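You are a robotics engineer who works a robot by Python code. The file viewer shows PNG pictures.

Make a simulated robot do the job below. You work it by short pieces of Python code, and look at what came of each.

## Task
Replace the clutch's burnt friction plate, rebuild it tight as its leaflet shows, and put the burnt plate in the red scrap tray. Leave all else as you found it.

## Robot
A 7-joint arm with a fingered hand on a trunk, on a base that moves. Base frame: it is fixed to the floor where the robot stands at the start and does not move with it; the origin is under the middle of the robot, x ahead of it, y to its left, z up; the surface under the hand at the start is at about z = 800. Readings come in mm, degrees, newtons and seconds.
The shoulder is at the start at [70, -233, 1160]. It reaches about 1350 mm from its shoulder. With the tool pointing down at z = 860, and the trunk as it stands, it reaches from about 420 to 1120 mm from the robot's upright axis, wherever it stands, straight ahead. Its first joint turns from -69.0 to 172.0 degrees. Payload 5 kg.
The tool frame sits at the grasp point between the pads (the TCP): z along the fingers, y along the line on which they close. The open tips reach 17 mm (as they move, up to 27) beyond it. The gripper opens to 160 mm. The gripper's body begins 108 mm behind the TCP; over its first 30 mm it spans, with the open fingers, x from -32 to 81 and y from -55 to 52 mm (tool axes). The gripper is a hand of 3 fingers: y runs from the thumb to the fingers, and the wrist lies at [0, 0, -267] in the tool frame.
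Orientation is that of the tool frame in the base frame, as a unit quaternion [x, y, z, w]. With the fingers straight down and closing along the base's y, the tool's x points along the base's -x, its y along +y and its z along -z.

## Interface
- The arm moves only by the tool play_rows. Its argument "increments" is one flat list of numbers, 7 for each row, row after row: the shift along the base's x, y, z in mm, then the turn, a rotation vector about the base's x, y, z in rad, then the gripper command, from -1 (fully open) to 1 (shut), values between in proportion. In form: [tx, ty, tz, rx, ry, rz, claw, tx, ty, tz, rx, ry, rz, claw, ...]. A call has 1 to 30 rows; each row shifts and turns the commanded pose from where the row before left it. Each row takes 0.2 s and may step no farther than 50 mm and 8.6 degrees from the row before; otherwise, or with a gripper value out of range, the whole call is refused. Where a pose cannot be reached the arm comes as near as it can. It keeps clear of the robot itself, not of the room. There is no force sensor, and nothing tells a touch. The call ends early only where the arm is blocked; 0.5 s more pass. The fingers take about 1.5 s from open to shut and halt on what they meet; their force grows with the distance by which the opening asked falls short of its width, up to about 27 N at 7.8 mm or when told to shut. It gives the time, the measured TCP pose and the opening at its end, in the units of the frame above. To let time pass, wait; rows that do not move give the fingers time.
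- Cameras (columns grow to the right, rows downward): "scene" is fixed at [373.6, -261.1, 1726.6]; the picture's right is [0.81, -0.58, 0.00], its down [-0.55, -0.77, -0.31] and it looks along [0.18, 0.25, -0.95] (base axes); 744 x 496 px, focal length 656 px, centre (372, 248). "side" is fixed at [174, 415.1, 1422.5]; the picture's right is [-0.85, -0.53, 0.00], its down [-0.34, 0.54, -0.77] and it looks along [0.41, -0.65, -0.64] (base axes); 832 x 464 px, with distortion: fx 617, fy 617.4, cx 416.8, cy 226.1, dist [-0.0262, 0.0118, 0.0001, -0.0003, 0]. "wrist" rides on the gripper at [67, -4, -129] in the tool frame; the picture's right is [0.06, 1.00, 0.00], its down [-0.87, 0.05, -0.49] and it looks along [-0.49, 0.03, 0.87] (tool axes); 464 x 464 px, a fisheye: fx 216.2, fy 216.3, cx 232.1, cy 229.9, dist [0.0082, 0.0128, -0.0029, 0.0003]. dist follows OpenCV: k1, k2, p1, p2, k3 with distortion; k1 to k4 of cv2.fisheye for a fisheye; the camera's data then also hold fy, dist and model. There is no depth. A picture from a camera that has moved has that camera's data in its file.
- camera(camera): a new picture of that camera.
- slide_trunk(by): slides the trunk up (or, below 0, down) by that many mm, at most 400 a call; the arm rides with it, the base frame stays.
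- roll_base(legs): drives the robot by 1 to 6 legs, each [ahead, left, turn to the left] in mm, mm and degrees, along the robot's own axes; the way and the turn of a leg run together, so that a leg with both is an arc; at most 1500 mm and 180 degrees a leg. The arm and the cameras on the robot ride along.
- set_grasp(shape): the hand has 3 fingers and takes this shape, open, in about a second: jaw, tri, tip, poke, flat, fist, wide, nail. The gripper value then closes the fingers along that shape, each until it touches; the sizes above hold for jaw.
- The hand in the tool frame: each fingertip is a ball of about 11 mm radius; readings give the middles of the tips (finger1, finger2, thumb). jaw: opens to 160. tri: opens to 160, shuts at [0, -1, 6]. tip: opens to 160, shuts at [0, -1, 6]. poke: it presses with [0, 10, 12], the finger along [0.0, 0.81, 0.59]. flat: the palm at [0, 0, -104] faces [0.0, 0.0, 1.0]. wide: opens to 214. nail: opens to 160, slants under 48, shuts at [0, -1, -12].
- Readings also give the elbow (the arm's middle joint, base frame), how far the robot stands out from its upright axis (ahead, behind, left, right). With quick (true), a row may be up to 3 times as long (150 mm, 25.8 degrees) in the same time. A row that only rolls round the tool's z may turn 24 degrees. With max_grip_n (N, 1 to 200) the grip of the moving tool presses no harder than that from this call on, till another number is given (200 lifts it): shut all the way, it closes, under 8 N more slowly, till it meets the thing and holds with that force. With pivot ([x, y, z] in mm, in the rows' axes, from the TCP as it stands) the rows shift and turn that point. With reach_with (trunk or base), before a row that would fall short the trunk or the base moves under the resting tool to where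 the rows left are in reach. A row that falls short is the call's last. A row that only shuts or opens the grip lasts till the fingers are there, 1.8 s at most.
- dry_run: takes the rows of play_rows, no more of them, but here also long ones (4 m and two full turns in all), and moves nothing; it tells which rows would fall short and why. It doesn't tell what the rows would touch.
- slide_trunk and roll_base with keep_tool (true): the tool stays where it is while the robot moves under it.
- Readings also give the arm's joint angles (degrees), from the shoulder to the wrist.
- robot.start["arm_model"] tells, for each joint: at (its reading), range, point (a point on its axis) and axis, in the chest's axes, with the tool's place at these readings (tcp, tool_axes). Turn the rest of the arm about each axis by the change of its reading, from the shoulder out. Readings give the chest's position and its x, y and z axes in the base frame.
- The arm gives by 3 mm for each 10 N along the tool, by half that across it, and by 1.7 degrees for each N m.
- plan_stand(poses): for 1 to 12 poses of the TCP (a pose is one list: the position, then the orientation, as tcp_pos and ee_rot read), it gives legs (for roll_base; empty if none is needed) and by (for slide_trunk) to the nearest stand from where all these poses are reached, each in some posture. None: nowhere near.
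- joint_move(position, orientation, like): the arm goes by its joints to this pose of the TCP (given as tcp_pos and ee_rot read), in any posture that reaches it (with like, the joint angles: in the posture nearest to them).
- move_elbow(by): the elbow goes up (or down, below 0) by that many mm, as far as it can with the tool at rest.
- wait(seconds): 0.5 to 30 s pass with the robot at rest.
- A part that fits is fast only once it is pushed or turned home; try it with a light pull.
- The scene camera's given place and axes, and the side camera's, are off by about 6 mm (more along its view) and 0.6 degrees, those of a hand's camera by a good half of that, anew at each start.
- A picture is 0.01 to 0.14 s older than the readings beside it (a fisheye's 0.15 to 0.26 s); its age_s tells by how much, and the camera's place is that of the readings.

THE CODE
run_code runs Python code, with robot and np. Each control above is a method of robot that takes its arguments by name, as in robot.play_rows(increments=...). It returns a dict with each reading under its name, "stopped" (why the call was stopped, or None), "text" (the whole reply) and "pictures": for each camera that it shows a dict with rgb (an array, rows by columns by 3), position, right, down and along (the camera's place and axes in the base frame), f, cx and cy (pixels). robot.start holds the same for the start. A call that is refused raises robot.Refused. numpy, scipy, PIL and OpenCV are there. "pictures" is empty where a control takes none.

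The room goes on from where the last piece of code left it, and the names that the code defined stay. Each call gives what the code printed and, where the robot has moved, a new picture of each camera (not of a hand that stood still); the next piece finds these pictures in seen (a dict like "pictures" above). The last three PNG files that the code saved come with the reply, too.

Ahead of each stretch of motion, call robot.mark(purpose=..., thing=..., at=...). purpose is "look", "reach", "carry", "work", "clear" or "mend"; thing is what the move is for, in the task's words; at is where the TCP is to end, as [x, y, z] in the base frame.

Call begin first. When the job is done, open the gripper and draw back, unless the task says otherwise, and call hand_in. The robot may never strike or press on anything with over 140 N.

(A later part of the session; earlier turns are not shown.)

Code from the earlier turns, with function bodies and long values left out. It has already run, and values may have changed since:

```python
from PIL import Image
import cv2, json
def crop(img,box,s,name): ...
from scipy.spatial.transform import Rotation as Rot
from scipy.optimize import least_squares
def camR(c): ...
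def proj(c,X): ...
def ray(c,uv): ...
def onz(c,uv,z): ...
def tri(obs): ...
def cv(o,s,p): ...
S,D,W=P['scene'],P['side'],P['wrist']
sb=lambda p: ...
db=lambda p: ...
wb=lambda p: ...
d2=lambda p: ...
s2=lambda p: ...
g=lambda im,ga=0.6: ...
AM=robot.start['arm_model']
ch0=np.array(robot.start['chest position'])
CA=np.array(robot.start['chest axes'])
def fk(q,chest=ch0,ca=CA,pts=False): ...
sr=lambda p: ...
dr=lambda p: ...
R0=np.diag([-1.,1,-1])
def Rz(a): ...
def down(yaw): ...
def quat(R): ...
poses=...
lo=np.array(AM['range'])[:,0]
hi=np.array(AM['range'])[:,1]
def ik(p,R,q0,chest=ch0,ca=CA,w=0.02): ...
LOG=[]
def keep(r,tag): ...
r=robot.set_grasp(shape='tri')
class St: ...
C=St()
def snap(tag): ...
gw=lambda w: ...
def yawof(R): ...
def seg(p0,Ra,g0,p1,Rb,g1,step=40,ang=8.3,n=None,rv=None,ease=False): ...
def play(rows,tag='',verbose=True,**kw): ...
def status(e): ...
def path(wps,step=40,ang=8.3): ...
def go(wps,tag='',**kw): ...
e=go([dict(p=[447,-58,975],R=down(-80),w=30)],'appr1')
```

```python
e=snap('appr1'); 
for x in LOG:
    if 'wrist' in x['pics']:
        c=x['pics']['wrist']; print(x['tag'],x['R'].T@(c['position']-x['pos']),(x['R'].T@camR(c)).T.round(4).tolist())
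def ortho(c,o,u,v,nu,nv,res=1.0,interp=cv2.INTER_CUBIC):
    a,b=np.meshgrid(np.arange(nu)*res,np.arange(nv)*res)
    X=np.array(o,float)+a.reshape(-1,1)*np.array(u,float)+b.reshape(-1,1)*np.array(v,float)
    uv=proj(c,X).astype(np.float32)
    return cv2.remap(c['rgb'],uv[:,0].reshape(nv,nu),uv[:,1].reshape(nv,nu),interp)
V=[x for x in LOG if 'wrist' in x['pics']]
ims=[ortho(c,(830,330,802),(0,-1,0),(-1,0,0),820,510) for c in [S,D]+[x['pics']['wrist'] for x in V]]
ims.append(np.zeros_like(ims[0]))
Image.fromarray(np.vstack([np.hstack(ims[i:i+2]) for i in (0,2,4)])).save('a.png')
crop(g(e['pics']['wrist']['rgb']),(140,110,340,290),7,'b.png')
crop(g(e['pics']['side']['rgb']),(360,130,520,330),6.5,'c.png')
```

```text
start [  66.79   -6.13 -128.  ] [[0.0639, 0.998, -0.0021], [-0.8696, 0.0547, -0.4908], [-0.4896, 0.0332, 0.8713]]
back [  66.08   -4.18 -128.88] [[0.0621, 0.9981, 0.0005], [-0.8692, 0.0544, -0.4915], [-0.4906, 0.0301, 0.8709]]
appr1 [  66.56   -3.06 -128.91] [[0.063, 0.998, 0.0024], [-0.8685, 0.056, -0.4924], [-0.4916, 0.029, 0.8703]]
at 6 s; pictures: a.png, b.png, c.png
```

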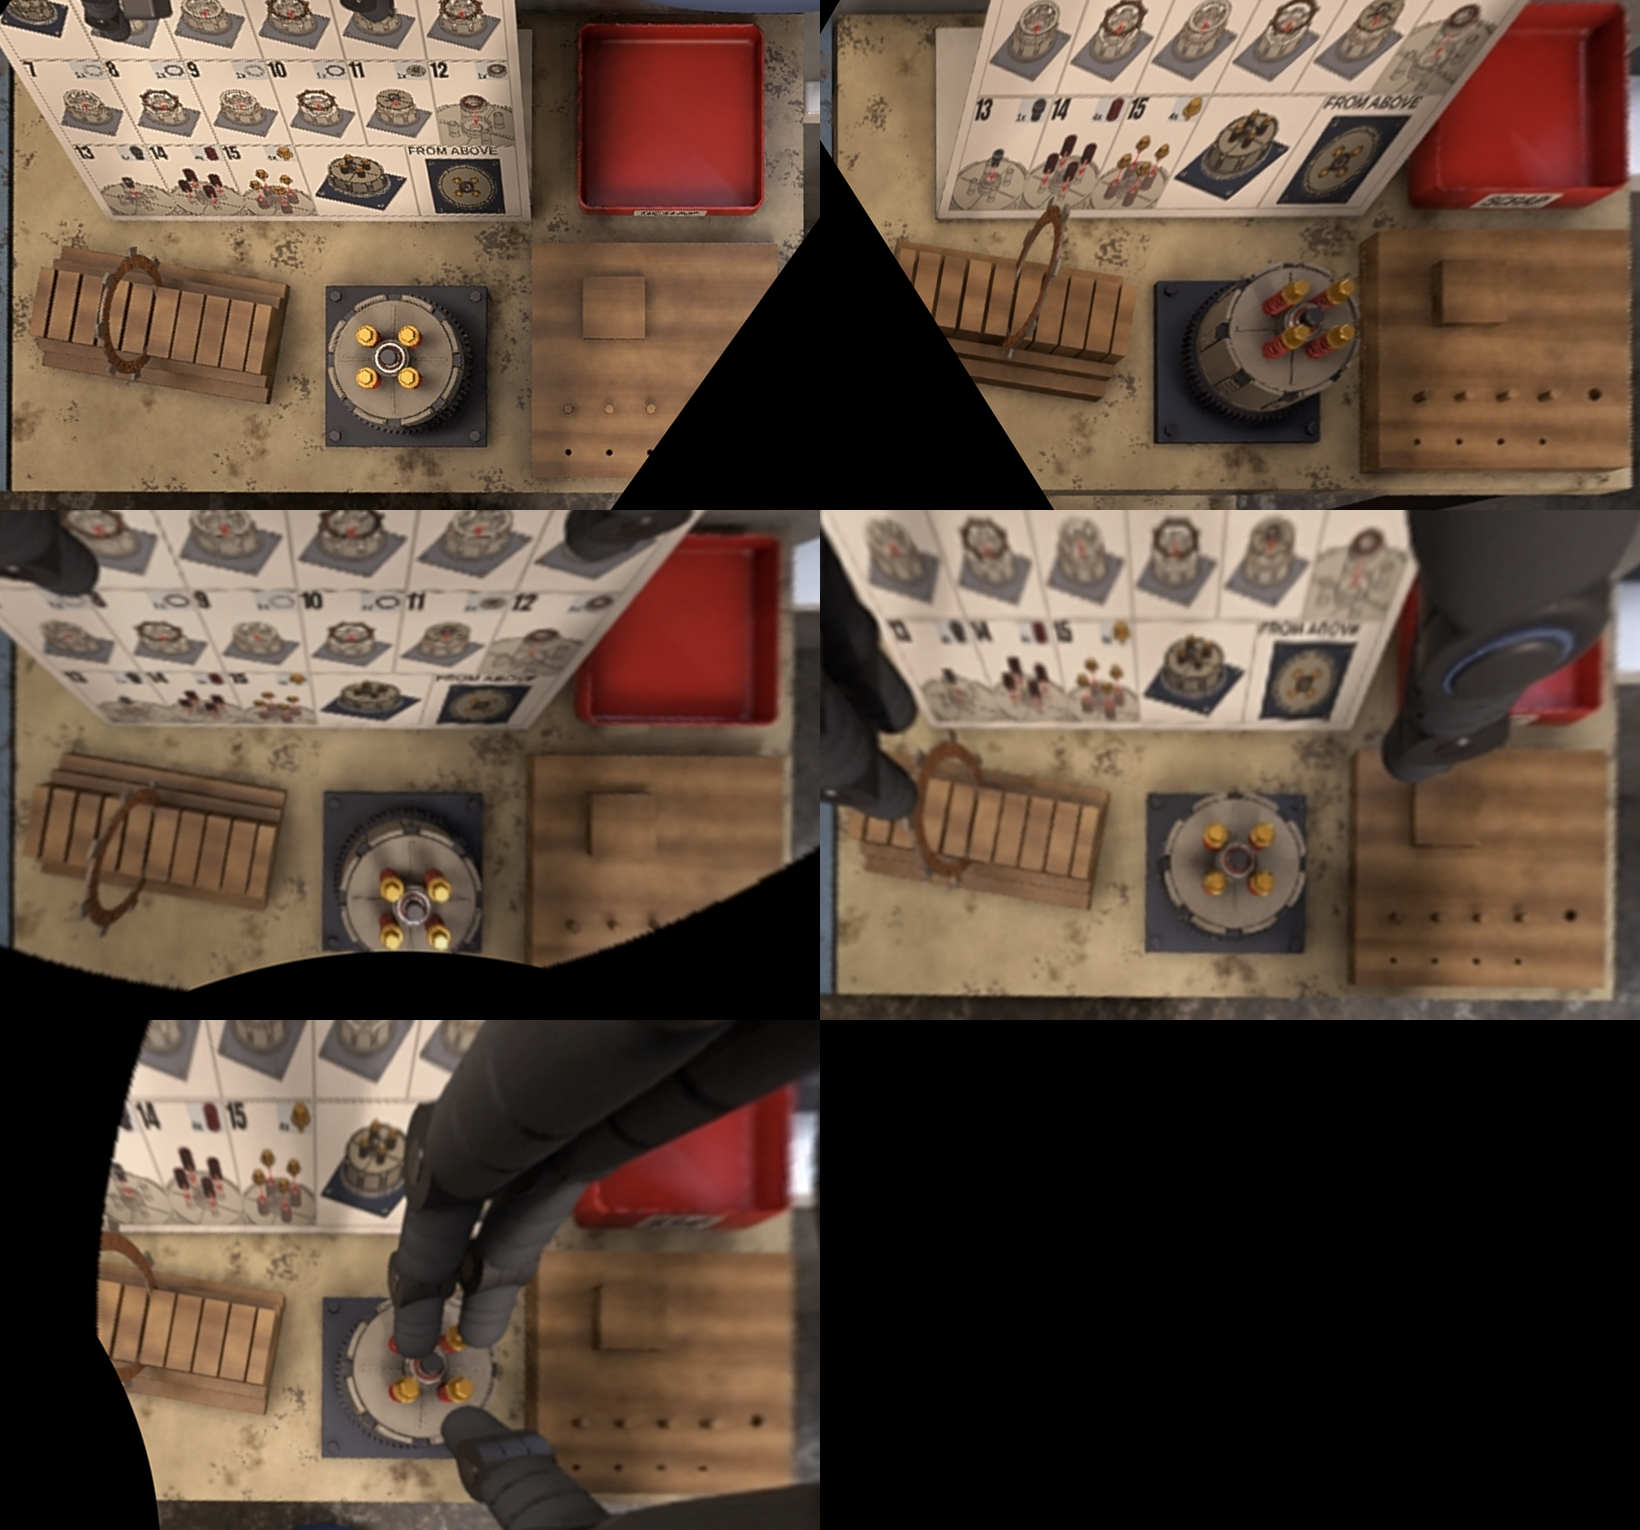

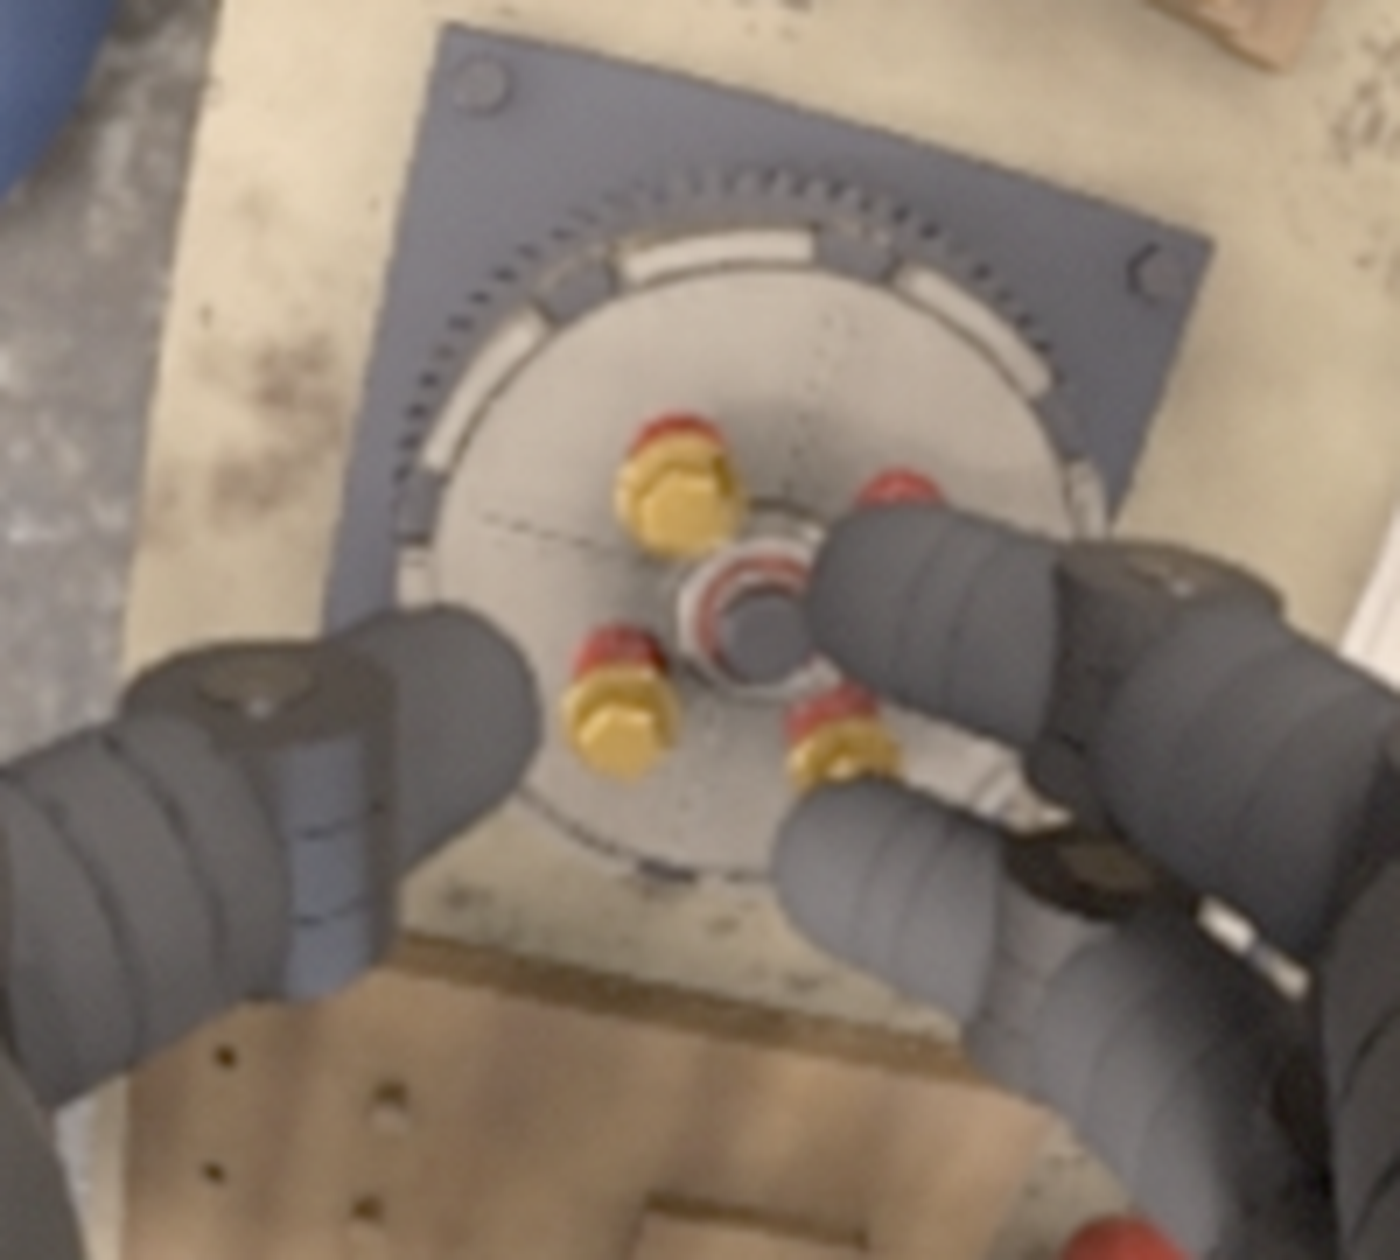

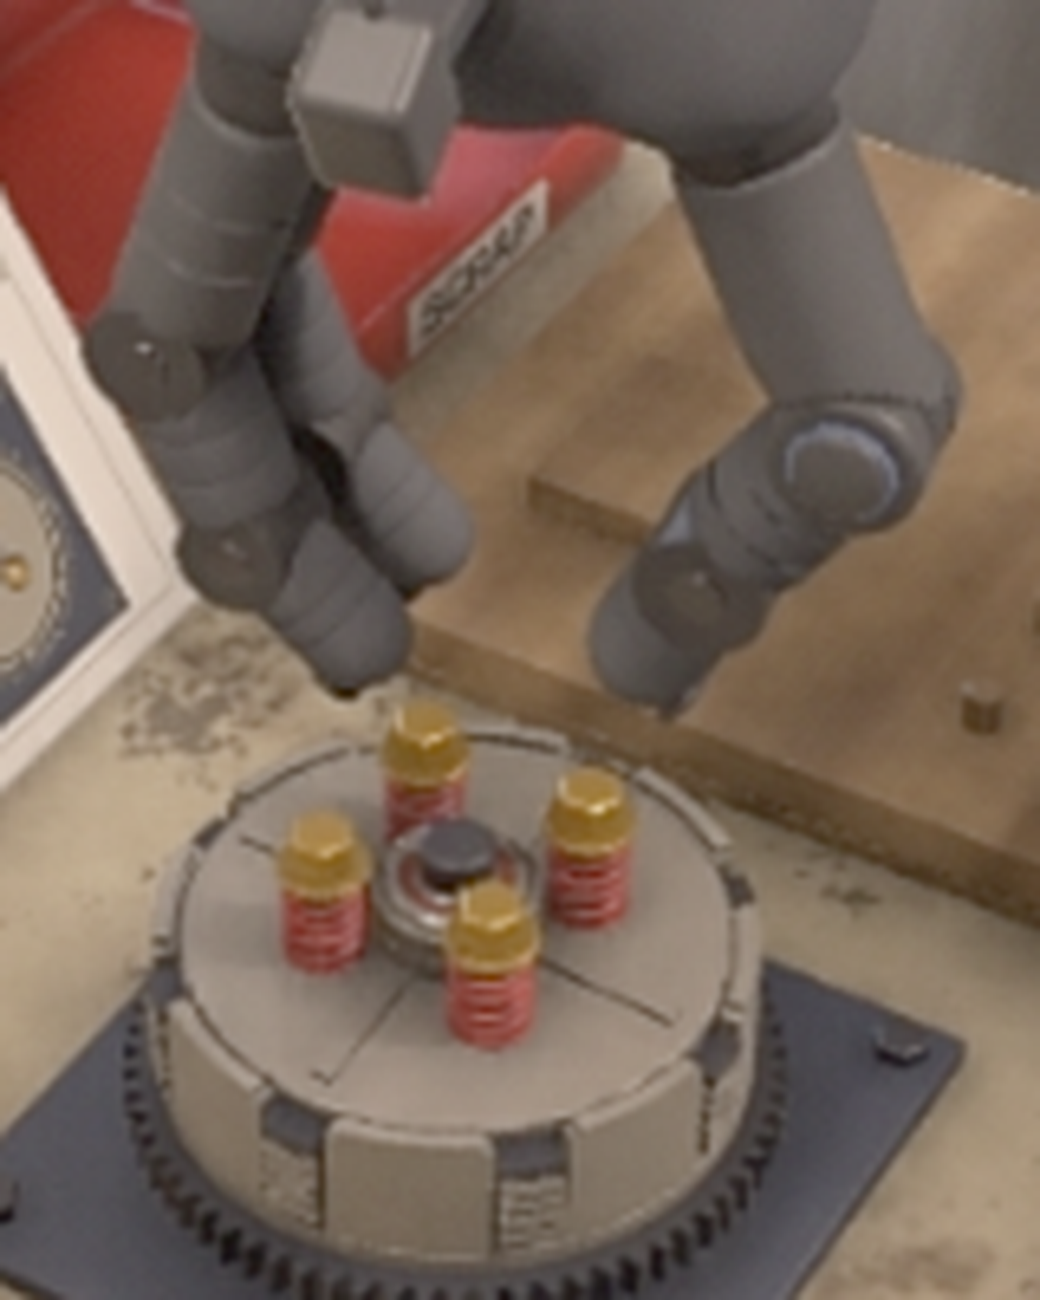

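```python
src=r'''
import numpy as np, cv2
from scipy.spatial.transform import Rotation as Rot
from scipy.optimize import least_squares
from scipy.sparse import lil_matrix
'''
exec(src)
def gray(c):
    if 'gray' not in c: c['gray']=cv2.cvtColor(c['rgb'],cv2.COLOR_RGB2GRAY).astype(np.float32)
    return c['gray']
def patch(c,X,u,v,h,res=1.0):
    a,b=np.meshgrid(np.arange(-h,h+1)*res,np.arange(-h,h+1)*res)
    Y=X+a.reshape(-1,1)*u+b.reshape(-1,1)*v
    uv=proj(c,Y).astype(np.float32); n=2*h+1
    H,Wd=c['rgb'].shape[:2]
    if uv.min()<1 or uv[:,0].max()>Wd-2 or uv[:,1].max()>H-2: return None
    if c.get('model')=='fisheye' and np.hypot(uv[:,0]-232,uv[:,1]-230).max()>250: return None
    return cv2.remap(gray(c),uv[:,0].reshape(n,n),uv[:,1].reshape(n,n),cv2.INTER_CUBIC)
def hp(a,s=1.2): return cv2.GaussianBlur(a,(0,0),s)-cv2.GaussianBlur(a,(0,0),7)
def match(cref,c,L,search=10,thr=0.8):
    h=L['h']; X,u,v=L['X'],L['u'],L['v']
    if ((X-c['position'])@camR(c))[2]<20: return None
    Xr=L.get('Xr',X)
    T=patch(cref,Xr,u,v,h+3); I=patch(c,X,u,v,h+search+3)
    if T is None or I is None: return None
    T=cv2.GaussianBlur(T,(0,0),1.3)[3:-3,3:-3]; I=cv2.GaussianBlur(I,(0,0),1.0)[3:-3,3:-3]
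    m=cv2.matchTemplate(I,T,cv2.TM_CCOEFF_NORMED); _,mx,_,(i,j)=cv2.minMaxLoc(m)
    if mx<thr or i in (0,2*search) or j in (0,2*search): return None
    Hs=np.array([[m[j,i+1]-2*mx+m[j,i-1],(m[j+1,i+1]-m[j+1,i-1]-m[j-1,i+1]+m[j-1,i-1])/4],[0,m[j+1,i]-2*mx+m[j-1,i]]]); Hs[1,0]=Hs[0,1]
    if np.linalg.eigvalsh(Hs).max()>-0.008: return None
    d=-np.linalg.solve(Hs,[(m[j,i+1]-m[j,i-1])/2,(m[j+1,i]-m[j-1,i])/2])
    if np.abs(d).max()>1: return None
    return proj(c,X+(i-search+d[0])*u+(j-search+d[1])*v)[0]
# landmarks
ex,ey,ez=np.eye(3)
LM=[]
o=ortho(S,(830,330,806),(0,-1,0),(-1,0,0),820,510); og=cv2.cvtColor(o,cv2.COLOR_RGB2GRAY)
m=np.zeros(og.shape,np.uint8)
cv2.fillPoly(m,[np.array([(18,60),(100,222),(535,222),(538,60),(575,60),(575,220),(770,220),(770,20),(800,20),(800,238),(528,238),(528,488),(18,488)])],255)
cv2.fillPoly(m,[np.array([(55,240),(298,280),(275,410),(25,365),(30,260)]),np.array([(322,282),(492,282),(492,450),(322,450)])],0)
m=cv2.erode(m,np.ones((19,19),np.uint8))
for (a,b), in cv2.goodFeaturesToTrack(cv2.GaussianBlur(og,(0,0),2),90,0.01,16,mask=m,blockSize=11):
    LM.append(dict(X=np.array([830-b,330-a,806.]),u=ex,v=ey,h=12,pl='table',ref='scene'))
lb=np.array([610,210,811.]); lv=np.array([150,0,255.]); lv/=np.linalg.norm(lv); lu=-ey
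o2=ortho(S,lb,lu,lv,410,200); og=cv2.cvtColor(o2,cv2.COLOR_RGB2GRAY); m=np.zeros(og.shape,np.uint8); m[16:175,16:-16]=255
for (a,b), in cv2.goodFeaturesToTrack(cv2.GaussianBlur(og,(0,0),2),60,0.03,20,mask=m,blockSize=11):
    LM.append(dict(X=lb+a*lu+b*lv,u=lu,v=lv,h=13,pl='leaf',ref='scene'))
for i,y in enumerate((-238.4,-277.8,-317.3)):
    LM.append(dict(X=np.array([378.9,y,828.7]),u=ex,v=ey,h=6,pl='board',ref='scene'))
for L in LM: L['uv']=proj(S,L['X'])[0]
print(len(LM))
obsD={i:match(S,D,L,12,0.75) for i,L in enumerate(LM)}; obsD={k:v for k,v in obsD.items() if v is not None}; print('side',len(obsD))
for x in V:
    x['obs']={i:match(S,x['pics']['wrist'],L,14,0.78) for i,L in enumerate(LM)}; x['obs']={k:v for k,v in x['obs'].items() if v is not None}; print(x['tag'],len(x['obs']),sum(LM[k]['pl']=='table' for k in x['obs']))
def adj(c,d):
    # shift along own axes (mm) and turn about own axes (deg)
    R=camR(c); R2=R@Rot.from_rotvec(np.radians(d[3:6])).as_matrix(); c2=dict(c)
    c2['position']=np.array(c['position'])+R@d[:3]; c2['right'],c2['down'],c2['along']=R2.T
    return c2
def adjw(c,d,about):
    Q=Rot.from_rotvec(np.radians(d[3:6])).as_matrix(); c2=dict(c)
    c2['position']=about+Q@(np.array(c['position'])-about)+d[:3]; c2['right'],c2['down'],c2['along']=(Q@camR(c)).T
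    return c2
CAL=dict(S=np.zeros(6),D=np.zeros(6),W=np.zeros(6),zt=806.,lp=np.array([0.,0,0]),zb=828.)
def lmX(Sc,cal):
    d=ray(Sc,[L['uv'] for L in LM]); p=Sc['position']; X=np.zeros((len(LM),3))
    n=np.cross(lu,lv)+cal['lp'][1]*lu+cal['lp'][2]*lv; o=lb+np.cross(lu,lv)*cal['lp'][0]
    for i,L in enumerate(LM):
        if L['pl']=='leaf': t=(o-p)@n/(d[i]@n)
        else: t=((cal['zt'] if L['pl']=='table' else cal['zb'])-p[2])/d[i,2]
        X[i]=p+t*d[i]
    return X
def BA(V,sp=0.5,sr=0.1,extra=None,verbose=True):
    def un(z): return dict(S=z[:6],D=z[6:12],W=z[12:18],zt=z[18],lp=z[19:22],zb=z[22])
    def f(z):
        cal=un(z); X=lmX(adj(S,cal['S']),cal); out=[]
        k=list(obsD); out.append(((proj(adj(D,cal['D']),X[k])-np.array([obsD[i] for i in k]))/0.3).ravel())
        for j,x in enumerate(V):
            d=z[23+6*j:29+6*j]; c=adjw(adj(x['pics']['wrist'],cal['W']),d,x['pos']); k=list(x['obs'])
            if k: out.append(((proj(c,X[k])-np.array([x['obs'][i] for i in k]))/0.3).ravel())
        res=np.concatenate(out); res=np.sign(res)*np.sqrt(4*np.log1p(res**2/4))
        pr=[z[:6]/[4,4,7,.4,.4,.4],z[6:12]/[4,4,7,.4,.4,.4],z[12:18]/[2.5,2.5,4,.3,.3,.3],(z[23:].reshape(-1,6)/[sp,sp,sp,sr,sr,sr]).ravel()]
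        if extra: pr.append(extra(cal,z))
        return np.concatenate([res]+pr)
    z0=np.r_[CAL['S'],CAL['D'],CAL['W'],CAL['zt'],CAL['lp'],CAL['zb'],np.concatenate([x.get('d',np.zeros(6)) for x in V])]
    s=least_squares(f,z0,x_scale='jac',max_nfev=60); CAL.update(un(s.x))
    sd=np.sqrt(np.diag(np.linalg.pinv(s.jac.T@s.jac)))
    for j,x in enumerate(V): x['d']=s.x[23+6*j:29+6*j]
    if verbose:
        print(CAL,'\nsd W',sd[12:18],'zt',sd[18],'rms',np.sqrt(np.mean(s.fun**2)))
        for x in V: print(x['tag'],x['d'],len(x['obs']))
    X=lmX(adj(S,CAL['S']),CAL)
    for L,Y in zip(LM,X): L['X']=Y
BA(V)
def Sc(): return adj(S,CAL['S'])
def Dc(c=None): return adj(c or D,CAL['D'])
def Wc(x): return adjw(adj(x['pics']['wrist'],CAL['W']),x.get('d',np.zeros(6)),x['pos'])
def rematch(x,search=5,thr=0.8):
    S2=Sc(); c=Wc(x)
    o={i:match(S2,c,L,search,thr) for i,L in enumerate(LM)}; x['obs']={k:v for k,v in o.items() if v is not None}
o={i:match(Sc(),Dc(),L,4,0.8) for i,L in enumerate(LM)}; obsD={k:v for k,v in o.items() if v is not None}
for x in V: rematch(x)
BA(V)
```

```text
151
side 92
start 87 28
back 113 52
appr1 54 28
{'S': array([ 0.12, -1.6 ,  9.07,  0.19,  0.3 , -0.26]), 'D': array([-5.05,  1.93,  2.07, -0.21, -0.21,  0.28]), 'W': array([-2.68,  4.02,  0.99,  0.07,  0.38, -0.33]), 'zt': np.float64(798.5467519736836), 'lp': array([-8.17,  0.  , -0.01]), 'zb': np.float64(818.0442309575685)} 
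sd W [0.64 1.32 2.28 0.08 0.09 0.13] zt 2.8738966692078316 rms 0.5418981800660354
start [-0.41 -0.24  0.3   0.    0.07  0.05] 87
back [ 0.46  0.29  0.88  0.06 -0.06  0.06] 113
appr1 [-0.13 -0.13 -1.11  0.01  0.04 -0.06] 54
{'S': array([ 0.2 , -1.6 ,  8.86,  0.19,  0.3 , -0.27]), 'D': array([-4.97,  2.11,  1.92, -0.21, -0.22,  0.29]), 'W': array([-2.61,  4.12,  1.08,  0.08,  0.38, -0.34]), 'zt': np.float64(798.3237472180118), 'lp': array([-8.29,  0.  , -0.01]), 'zb': np.float64(817.8953379300458)} 
sd W [0.62 1.32 2.28 0.08 0.09 0.13] zt 2.873068504032875 rms 0.49019571406554774
start [-0.43 -0.25  0.3   0.    0.05  0.06] 94
back [ 0.47  0.3   0.89  0.06 -0.05  0.05] 113
appr1 [-0.13 -0.13 -1.13  0.03  0.04 -0.05] 57
at 6 s; pictures: none, as the robot has not moved
```

```python
def circ(c3,r,n=72,u=ex,v=ey):
    a=np.linspace(0,2*np.pi,n+1); return np.array(c3,float)+r*(np.outer(np.cos(a),u)+np.outer(np.sin(a),v))
def ball(c,X,r=11):
    d=X-c['position']; L=np.linalg.norm(d); d=d/L; u=np.cross(d,[0.3,0.5,0.1]); u/=np.linalg.norm(u); v=np.cross(d,u)
    return circ(X-d*r*r/L,r*np.sqrt(1-r*r/L/L),u=u,v=v)
def view(c,box,s,name,curves=(),ga=0.7,pts=()):
    im=np.array(Image.fromarray(g(c['rgb'],ga)).crop(box).resize((int((box[2]-box[0])*s),int((box[3]-box[1])*s)),Image.BICUBIC))
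    for cu in curves:
        col=(0,255,0)
        if isinstance(cu,tuple): cu,col=cu
        uv=(proj(c,cu)-box[:2]+.5)*s-.5
        cv2.polylines(im,[(uv*16).round().astype(np.int32)],False,col,1,cv2.LINE_AA,4)
    for p in pts:
        uv=((proj(c,p)[0]-box[:2]+.5)*s-.5).round().astype(int); cv2.drawMarker(im,tuple(int(t) for t in uv),(0,255,255),cv2.MARKER_CROSS,9,1)
    if name: Image.fromarray(im).save(name)
    return im
# nominal camera in the tool frame
ct=[(x['R'].T@(x['pics']['wrist']['position']-x['pos']),x['R'].T@camR(x['pics']['wrist'])) for x in V]
CT_p=np.array([66.7,-4.1,-128.8]); CT_R=Rot.from_matrix([b for a,b in ct]).mean().as_matrix()
def toolpose(x,raw=False):
    c=x['pics']['wrist']
    if not raw: c=adjw(c,x.get('d',np.zeros(6)),x['pos'])
    R=camR(c)@CT_R.T; return c['position']-R@CT_p,R
def tipsW(x):
    p,R=toolpose(x); return p+x['tips']@R.T
x=V[-1]; c=Wc(x)
w3=lambda p:cv((140,110),7,p)
ob={'A':[(Sc(),sb((678,382))),(Dc(),db((435,362))),(Wc(V[0]),wb((621,104)))],
'B':[(Sc(),sb((500,503))),(Dc(),db((718,485))),(Wc(V[0]),wb((630,18))),(c,w3((681,512)))],
'C':[(Sc(),sb((803,553))),(Dc(),db((610,178))),(Wc(V[0]),wb((513,105)))],
'D':[(Sc(),sb((622,678))),(Dc(),db((888,290))),(Wc(V[0]),wb((521,20))),(c,w3((620,743)))],
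'P':[(Sc(),sb((655,540))),(Dc(),db((665,378))),(Wc(V[0]),wb((570,68))),(c,w3((768,642)))]}
BP={}
for k,o in ob.items():
    X,r_=tri([(a,np.array(b)) for a,b in o]); BP[k]=X; print(k,X,r_)
cur=[circ(BP[k],6.2) for k in 'ABCDP']+[(circ(BP[k]-[0,0,8],9.3),(0,255,255)) for k in 'ABCD']
view(c,(170,150,320,270),9,'a.png',[ball(c,t) for t in tipsW(x)]+cur)
d=Dc(x['pics']['side']); view(d,(385,195,485,305),11,'b.png',[ball(d,t) for t in tipsW(x)]+cur)
x=V[1]; c=Wc(x); d=Dc(x['pics']['side'])
a=view(c,(70,180,390,260),4,None,[ball(c,t) for t in tipsW(x)]); b=view(d,(305,85,465,225),8,None,[ball(d,t) for t in tipsW(x)]); Image.fromarray(np.vstack([a,b])).save('c.png')
for x in V: print(toolpose(x)[0],toolpose(x,True)[0],x['pos'])
```

```text
A [490.84 -56.05 894.76] [array([ 0. , -0.6]), array([-0.2,  0.5]), array([-0.8, -0.3])]
B [453.15 -56.07 894.47] [array([-0.1, -0.4]), array([-0. ,  0.5]), array([-0.9, -0.4]), array([ 0.6, -0.3])]
C [490.78 -93.75 894.6 ] [array([ 0. , -0.3]), array([-0.3,  0.5]), array([-0.6, -0.3])]
D [453.2  -94.13 894.57] [array([ 0.3, -0.2]), array([-0.1,  0.4]), array([-0.6, -0.5]), array([ 0.3, -0.4])]
P [471.98 -75.63 886.65] [array([-0. , -0.1]), array([-0.2,  0.2]), array([-0.3, -0.1]), array([ 0.1, -0.1])]
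[ 694.84  -15.93 1084.54] [ 695.26  -15.68 1084.24] [ 695.5  -14.  1085.1]
[ 473.6   -13.17 1084.56] [ 473.12  -13.47 1083.67] [ 472.5  -13.3 1083.6]
[449.29 -56.17 975.86] [449.42 -56.04 976.98] [448.6 -55.9 976.8]
at 6 s; pictures: a.png, b.png, c.png
```

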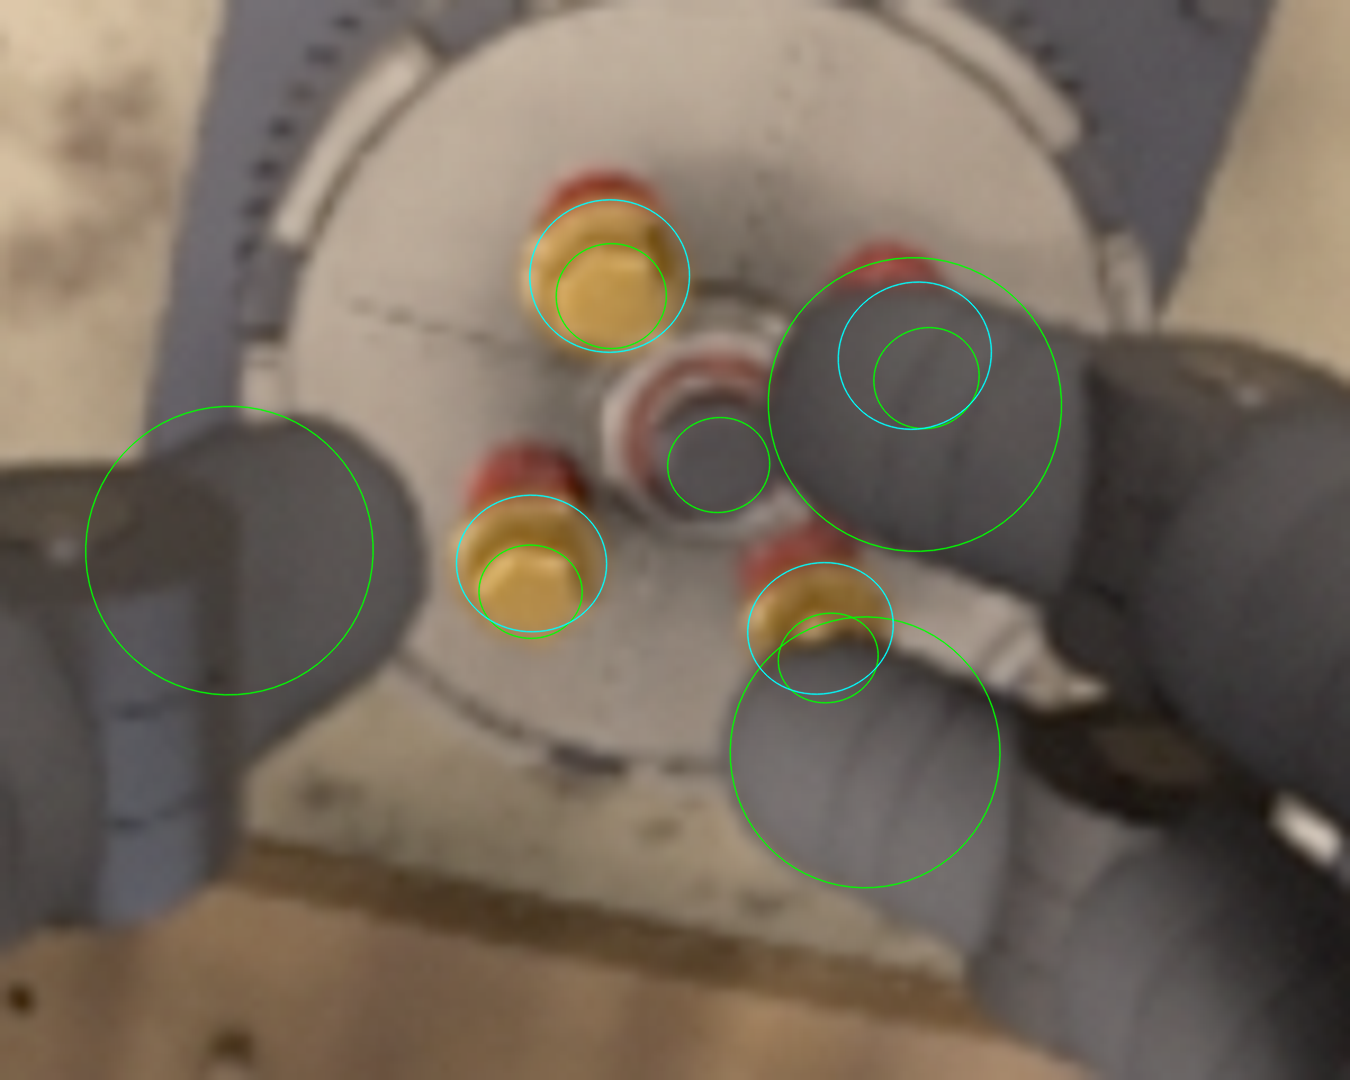

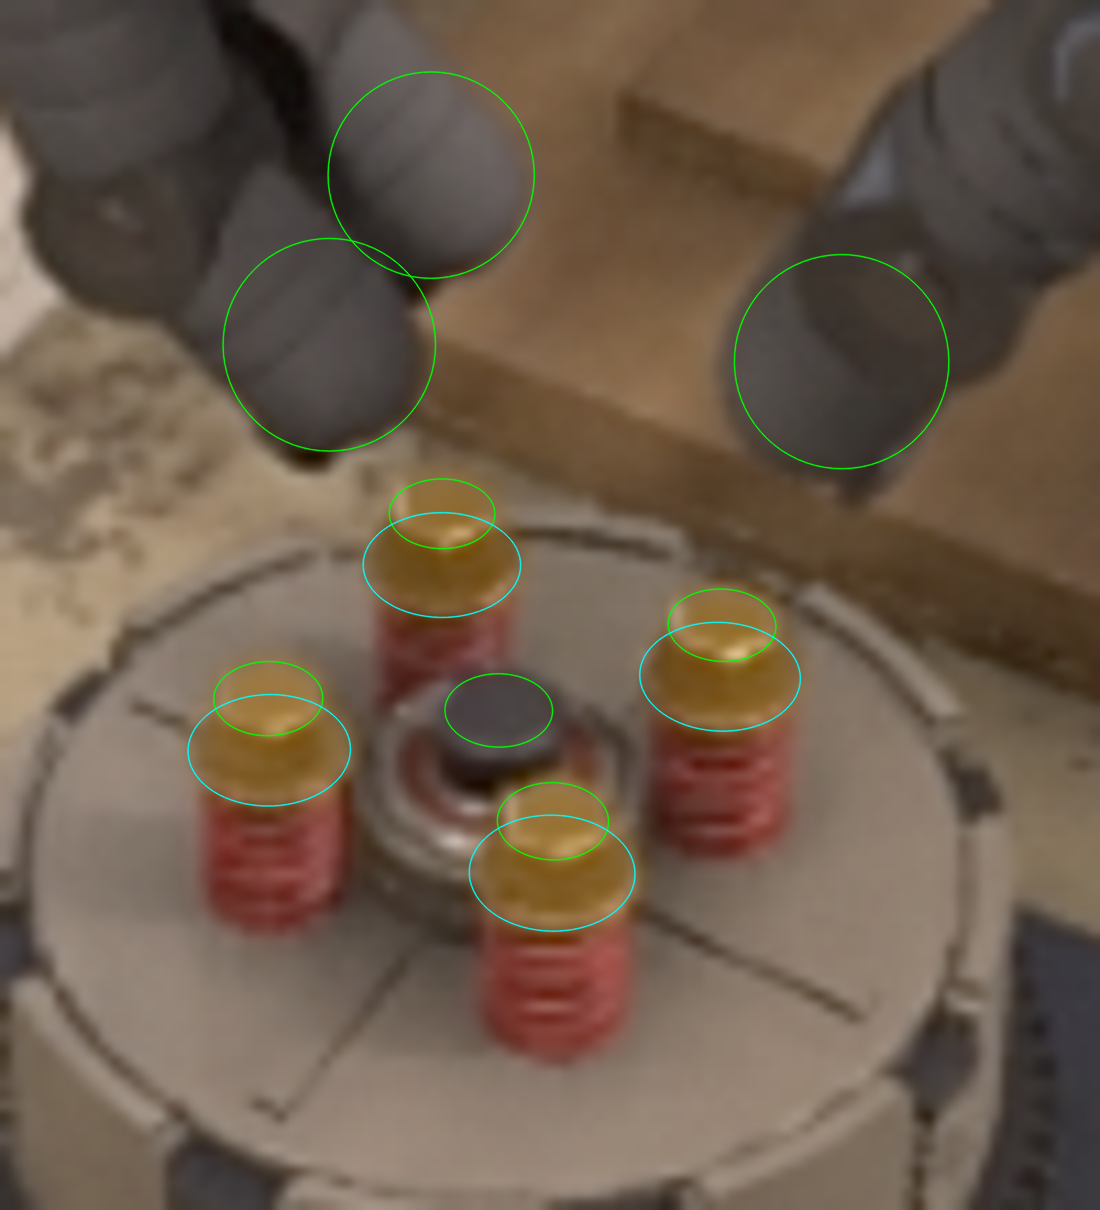

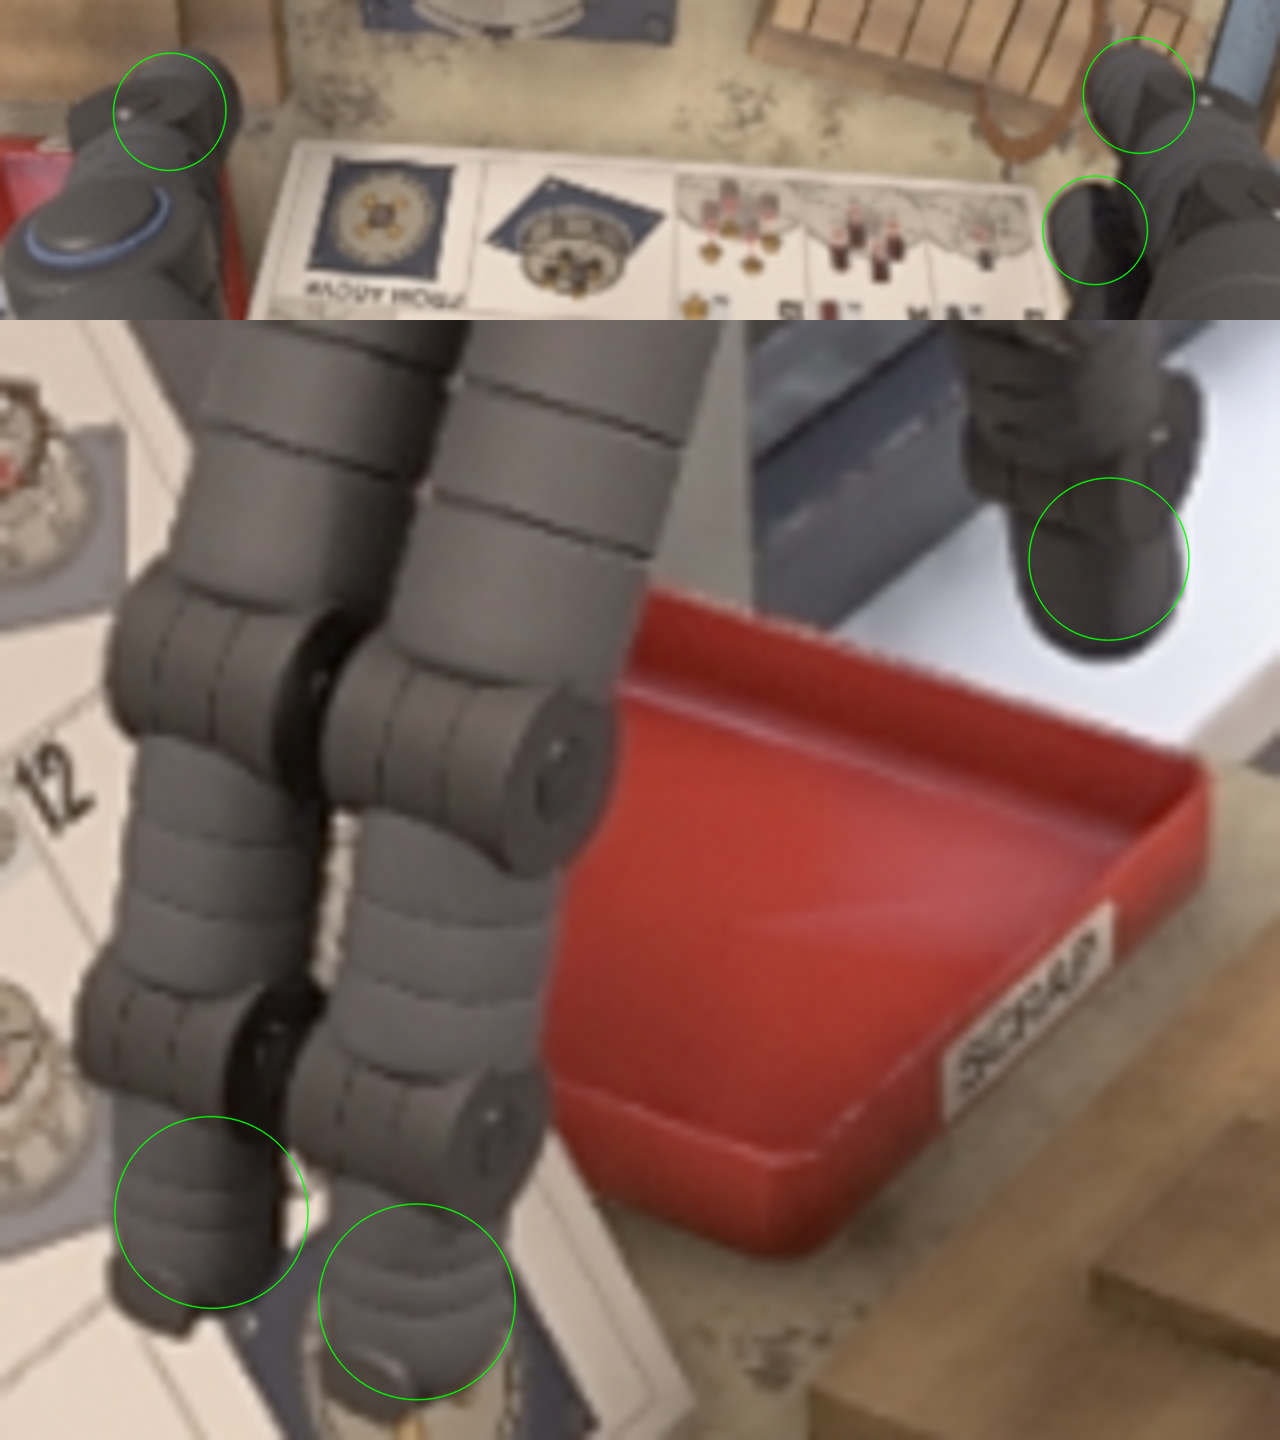

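```python
robot.mark(purpose='reach',thing='clutch bolt',at=[451,-58,925])
r=robot.set_grasp(shape='tip'); print(r['fingertips']); C.g=-1
e=go([dict(p=C.p+[2,-1,-20],w=40,n=5),dict(p=[451,-58,925],w=14,n=3)],'appr2')
def look(tag,ba=False,search=6):
    x=snap(tag); x['cp']=C.p.copy(); x['cR']=C.R.copy(); V.append(x); rematch(x,search); 
    if ba: BA(V)
    else: pnp(x)
    return x
def pnp(x):
    k=list(x['obs']); X=np.array([LM[i]['X'] for i in k]); U=np.array([x['obs'][i] for i in k]); c0=adj(x['pics']['wrist'],CAL['W'])
    if len(k)<3: print('few landmarks',len(k)); x['d']=np.zeros(6); return
    def f(d):
        res=((proj(adjw(c0,d,x['pos']),X)-U)/0.3).ravel(); res=np.sign(res)*np.sqrt(4*np.log1p(res**2/4))
        return np.r_[res,d/[.5,.5,.5,.1,.1,.1]]
    x['d']=least_squares(f,np.zeros(6)).x
def show(x,ctr,cur=(),hw=50,hs=50,balls=True,ga=0.7):
    c=Wc(x); d=Dc(x['pics']['side']); T=tipsW(x)
    u=proj(c,ctr)[0].round().astype(int); view(c,(u[0]-hw,u[1]-hw,u[0]+hw,u[1]+hw),500/hw,'a.png',([ball(c,t) for t in T] if balls else [])+list(cur),ga)
    u=proj(d,ctr)[0].round().astype(int); view(d,(u[0]-hs,u[1]-hs,u[0]+hs,u[1]+hs),500/hs,'b.png',([ball(d,t) for t in T] if balls else [])+list(cur),ga)
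x=look('appr2',True); print(toolpose(x)[0],toolpose(x,True)[0],C.p)
show(x,BP['B']+[0,0,10],cur,60)
```

```text
[[15.6, 88.1, 6.8], [-15.2, 88.0, 7.3], [-0.4, -89.4, 6.5]]
appr2 t 9.4 pos [450.6 -55.4 925.1] err [-0.4  2.6  0.1] rerr [0.15 0.18 0.23] yaw -79.8 w 57.2 
   tips [[15.1, 33.1, 6.8], [-15.5, 33.0, 7.7], [-0.4, -47.8, 5.2]] q [ 119.9   25.8 -113.4  114.8  -70.2   20.1  167. ]
{'S': array([-0.44, -1.46,  7.85,  0.18,  0.35, -0.28]), 'D': array([-4.81,  2.58,  1.02, -0.2 , -0.23,  0.29]), 'W': array([-2.56,  4.08,  1.11,  0.05,  0.37, -0.36]), 'zt': np.float64(797.3460516513805), 'lp': array([-9.06,  0.  , -0.01]), 'zb': np.float64(817.0947375477868)} 
sd W [0.52 1.3  2.26 0.07 0.09 0.13] zt 2.774523903009678 rms 0.5042038665448346
start [-0.26 -0.26  0.26 -0.    0.04  0.04] 94
back [ 0.31  0.3   0.76  0.05 -0.04  0.03] 113
appr1 [-0.16 -0.06 -1.39  0.03  0.03 -0.07] 57
appr2 [ 0.05 -0.07  0.45 -0.02 -0.    0.05] 42
[451.66 -55.63 926.2 ] [451.61 -55.57 925.76] [451. -58. 925.]
at 9 s; pictures: scene, wrist, side, a.png, b.png
```

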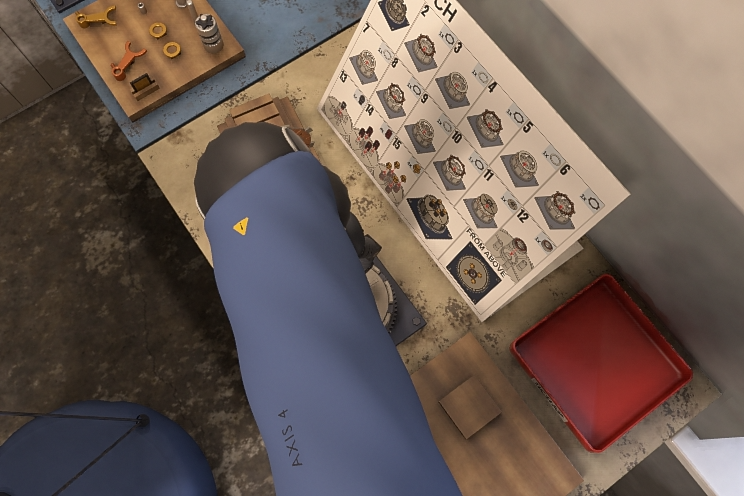

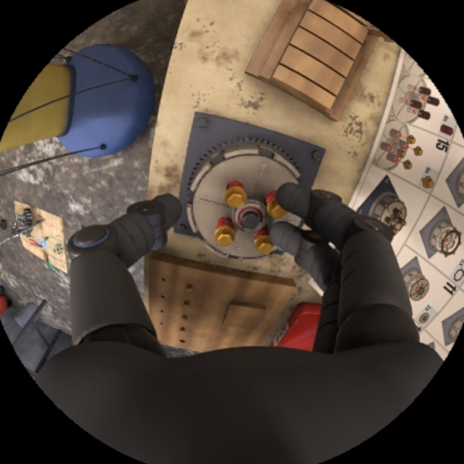

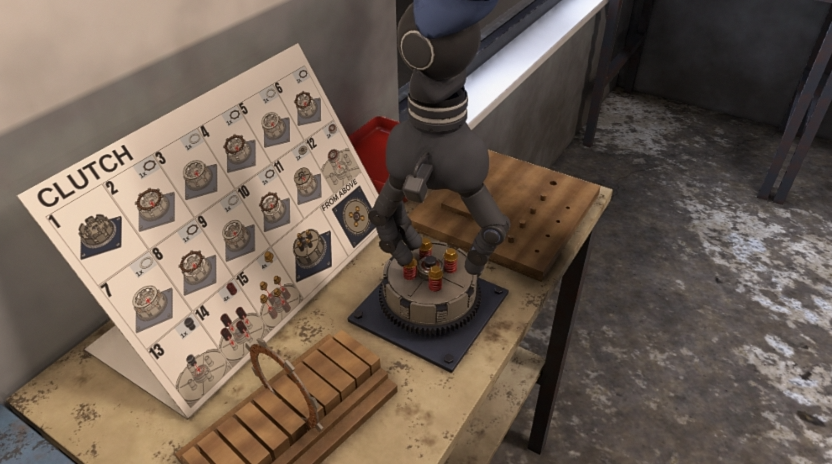

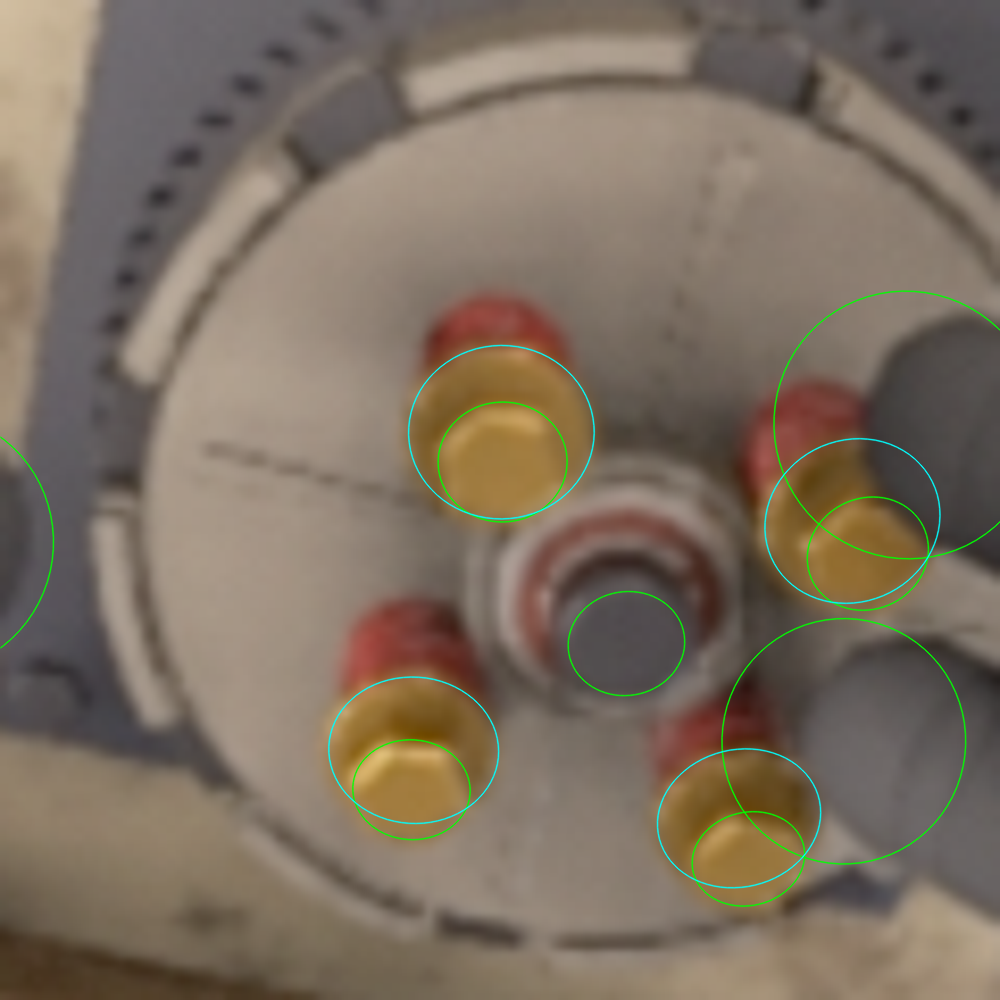

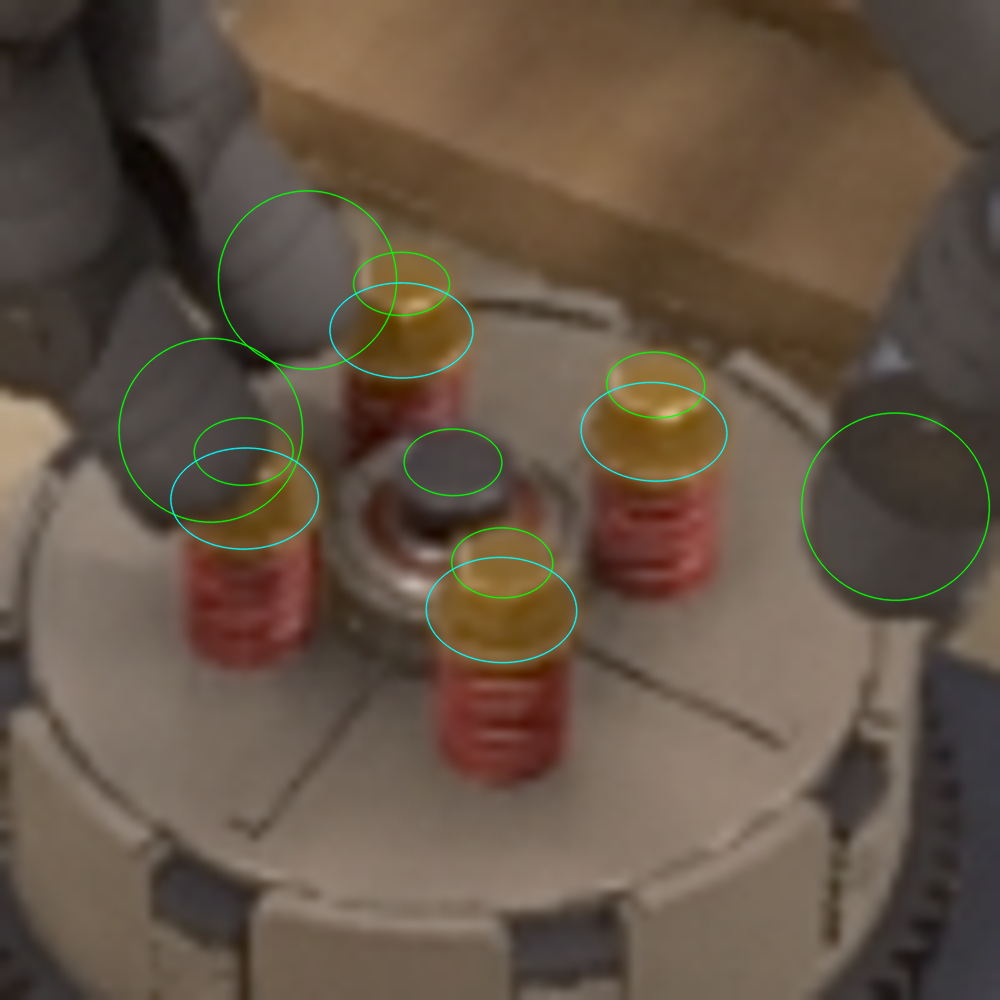

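```python
rr=robot.camera(camera='wrist'); print(rr['text'])
V.pop()
x=look('appr2b',True); print(toolpose(x)[0],toolpose(x,True)[0],C.p,x['tips'],x['w'])
show(x,BP['B']+[0,0,15],cur,60)
```

```text
taken
{'S': array([-0.05, -1.21,  7.67,  0.19,  0.32, -0.27]), 'D': array([-4.84,  2.58,  0.81, -0.21, -0.22,  0.29]), 'W': array([-2.71,  4.11,  1.19,  0.08,  0.39, -0.35]), 'zt': np.float64(797.0757524671086), 'lp': array([-9.16,  0.  , -0.01]), 'zb': np.float64(816.7137504391525)} 
sd W [0.52 1.3  2.26 0.07 0.09 0.13] zt 2.776033384876937 rms 0.5275497290236806
start [-0.22 -0.26  0.21 -0.01  0.03  0.04] 94
back [ 0.28  0.3   0.76  0.04 -0.04  0.03] 113
appr1 [-0.2  -0.09 -1.48  0.02  0.06 -0.07] 57
appr2b [ 0.07 -0.04  0.58  0.02 -0.04  0.05] 44
[451.27 -55.44 926.42] [451.2  -55.41 925.84] [451. -58. 925.] [[ 15.1  33.1   6.8]
 [-15.5  33.    7.7]
 [ -0.4 -47.8   5.2]] 57.2
at 10 s; pictures: a.png, b.png
```

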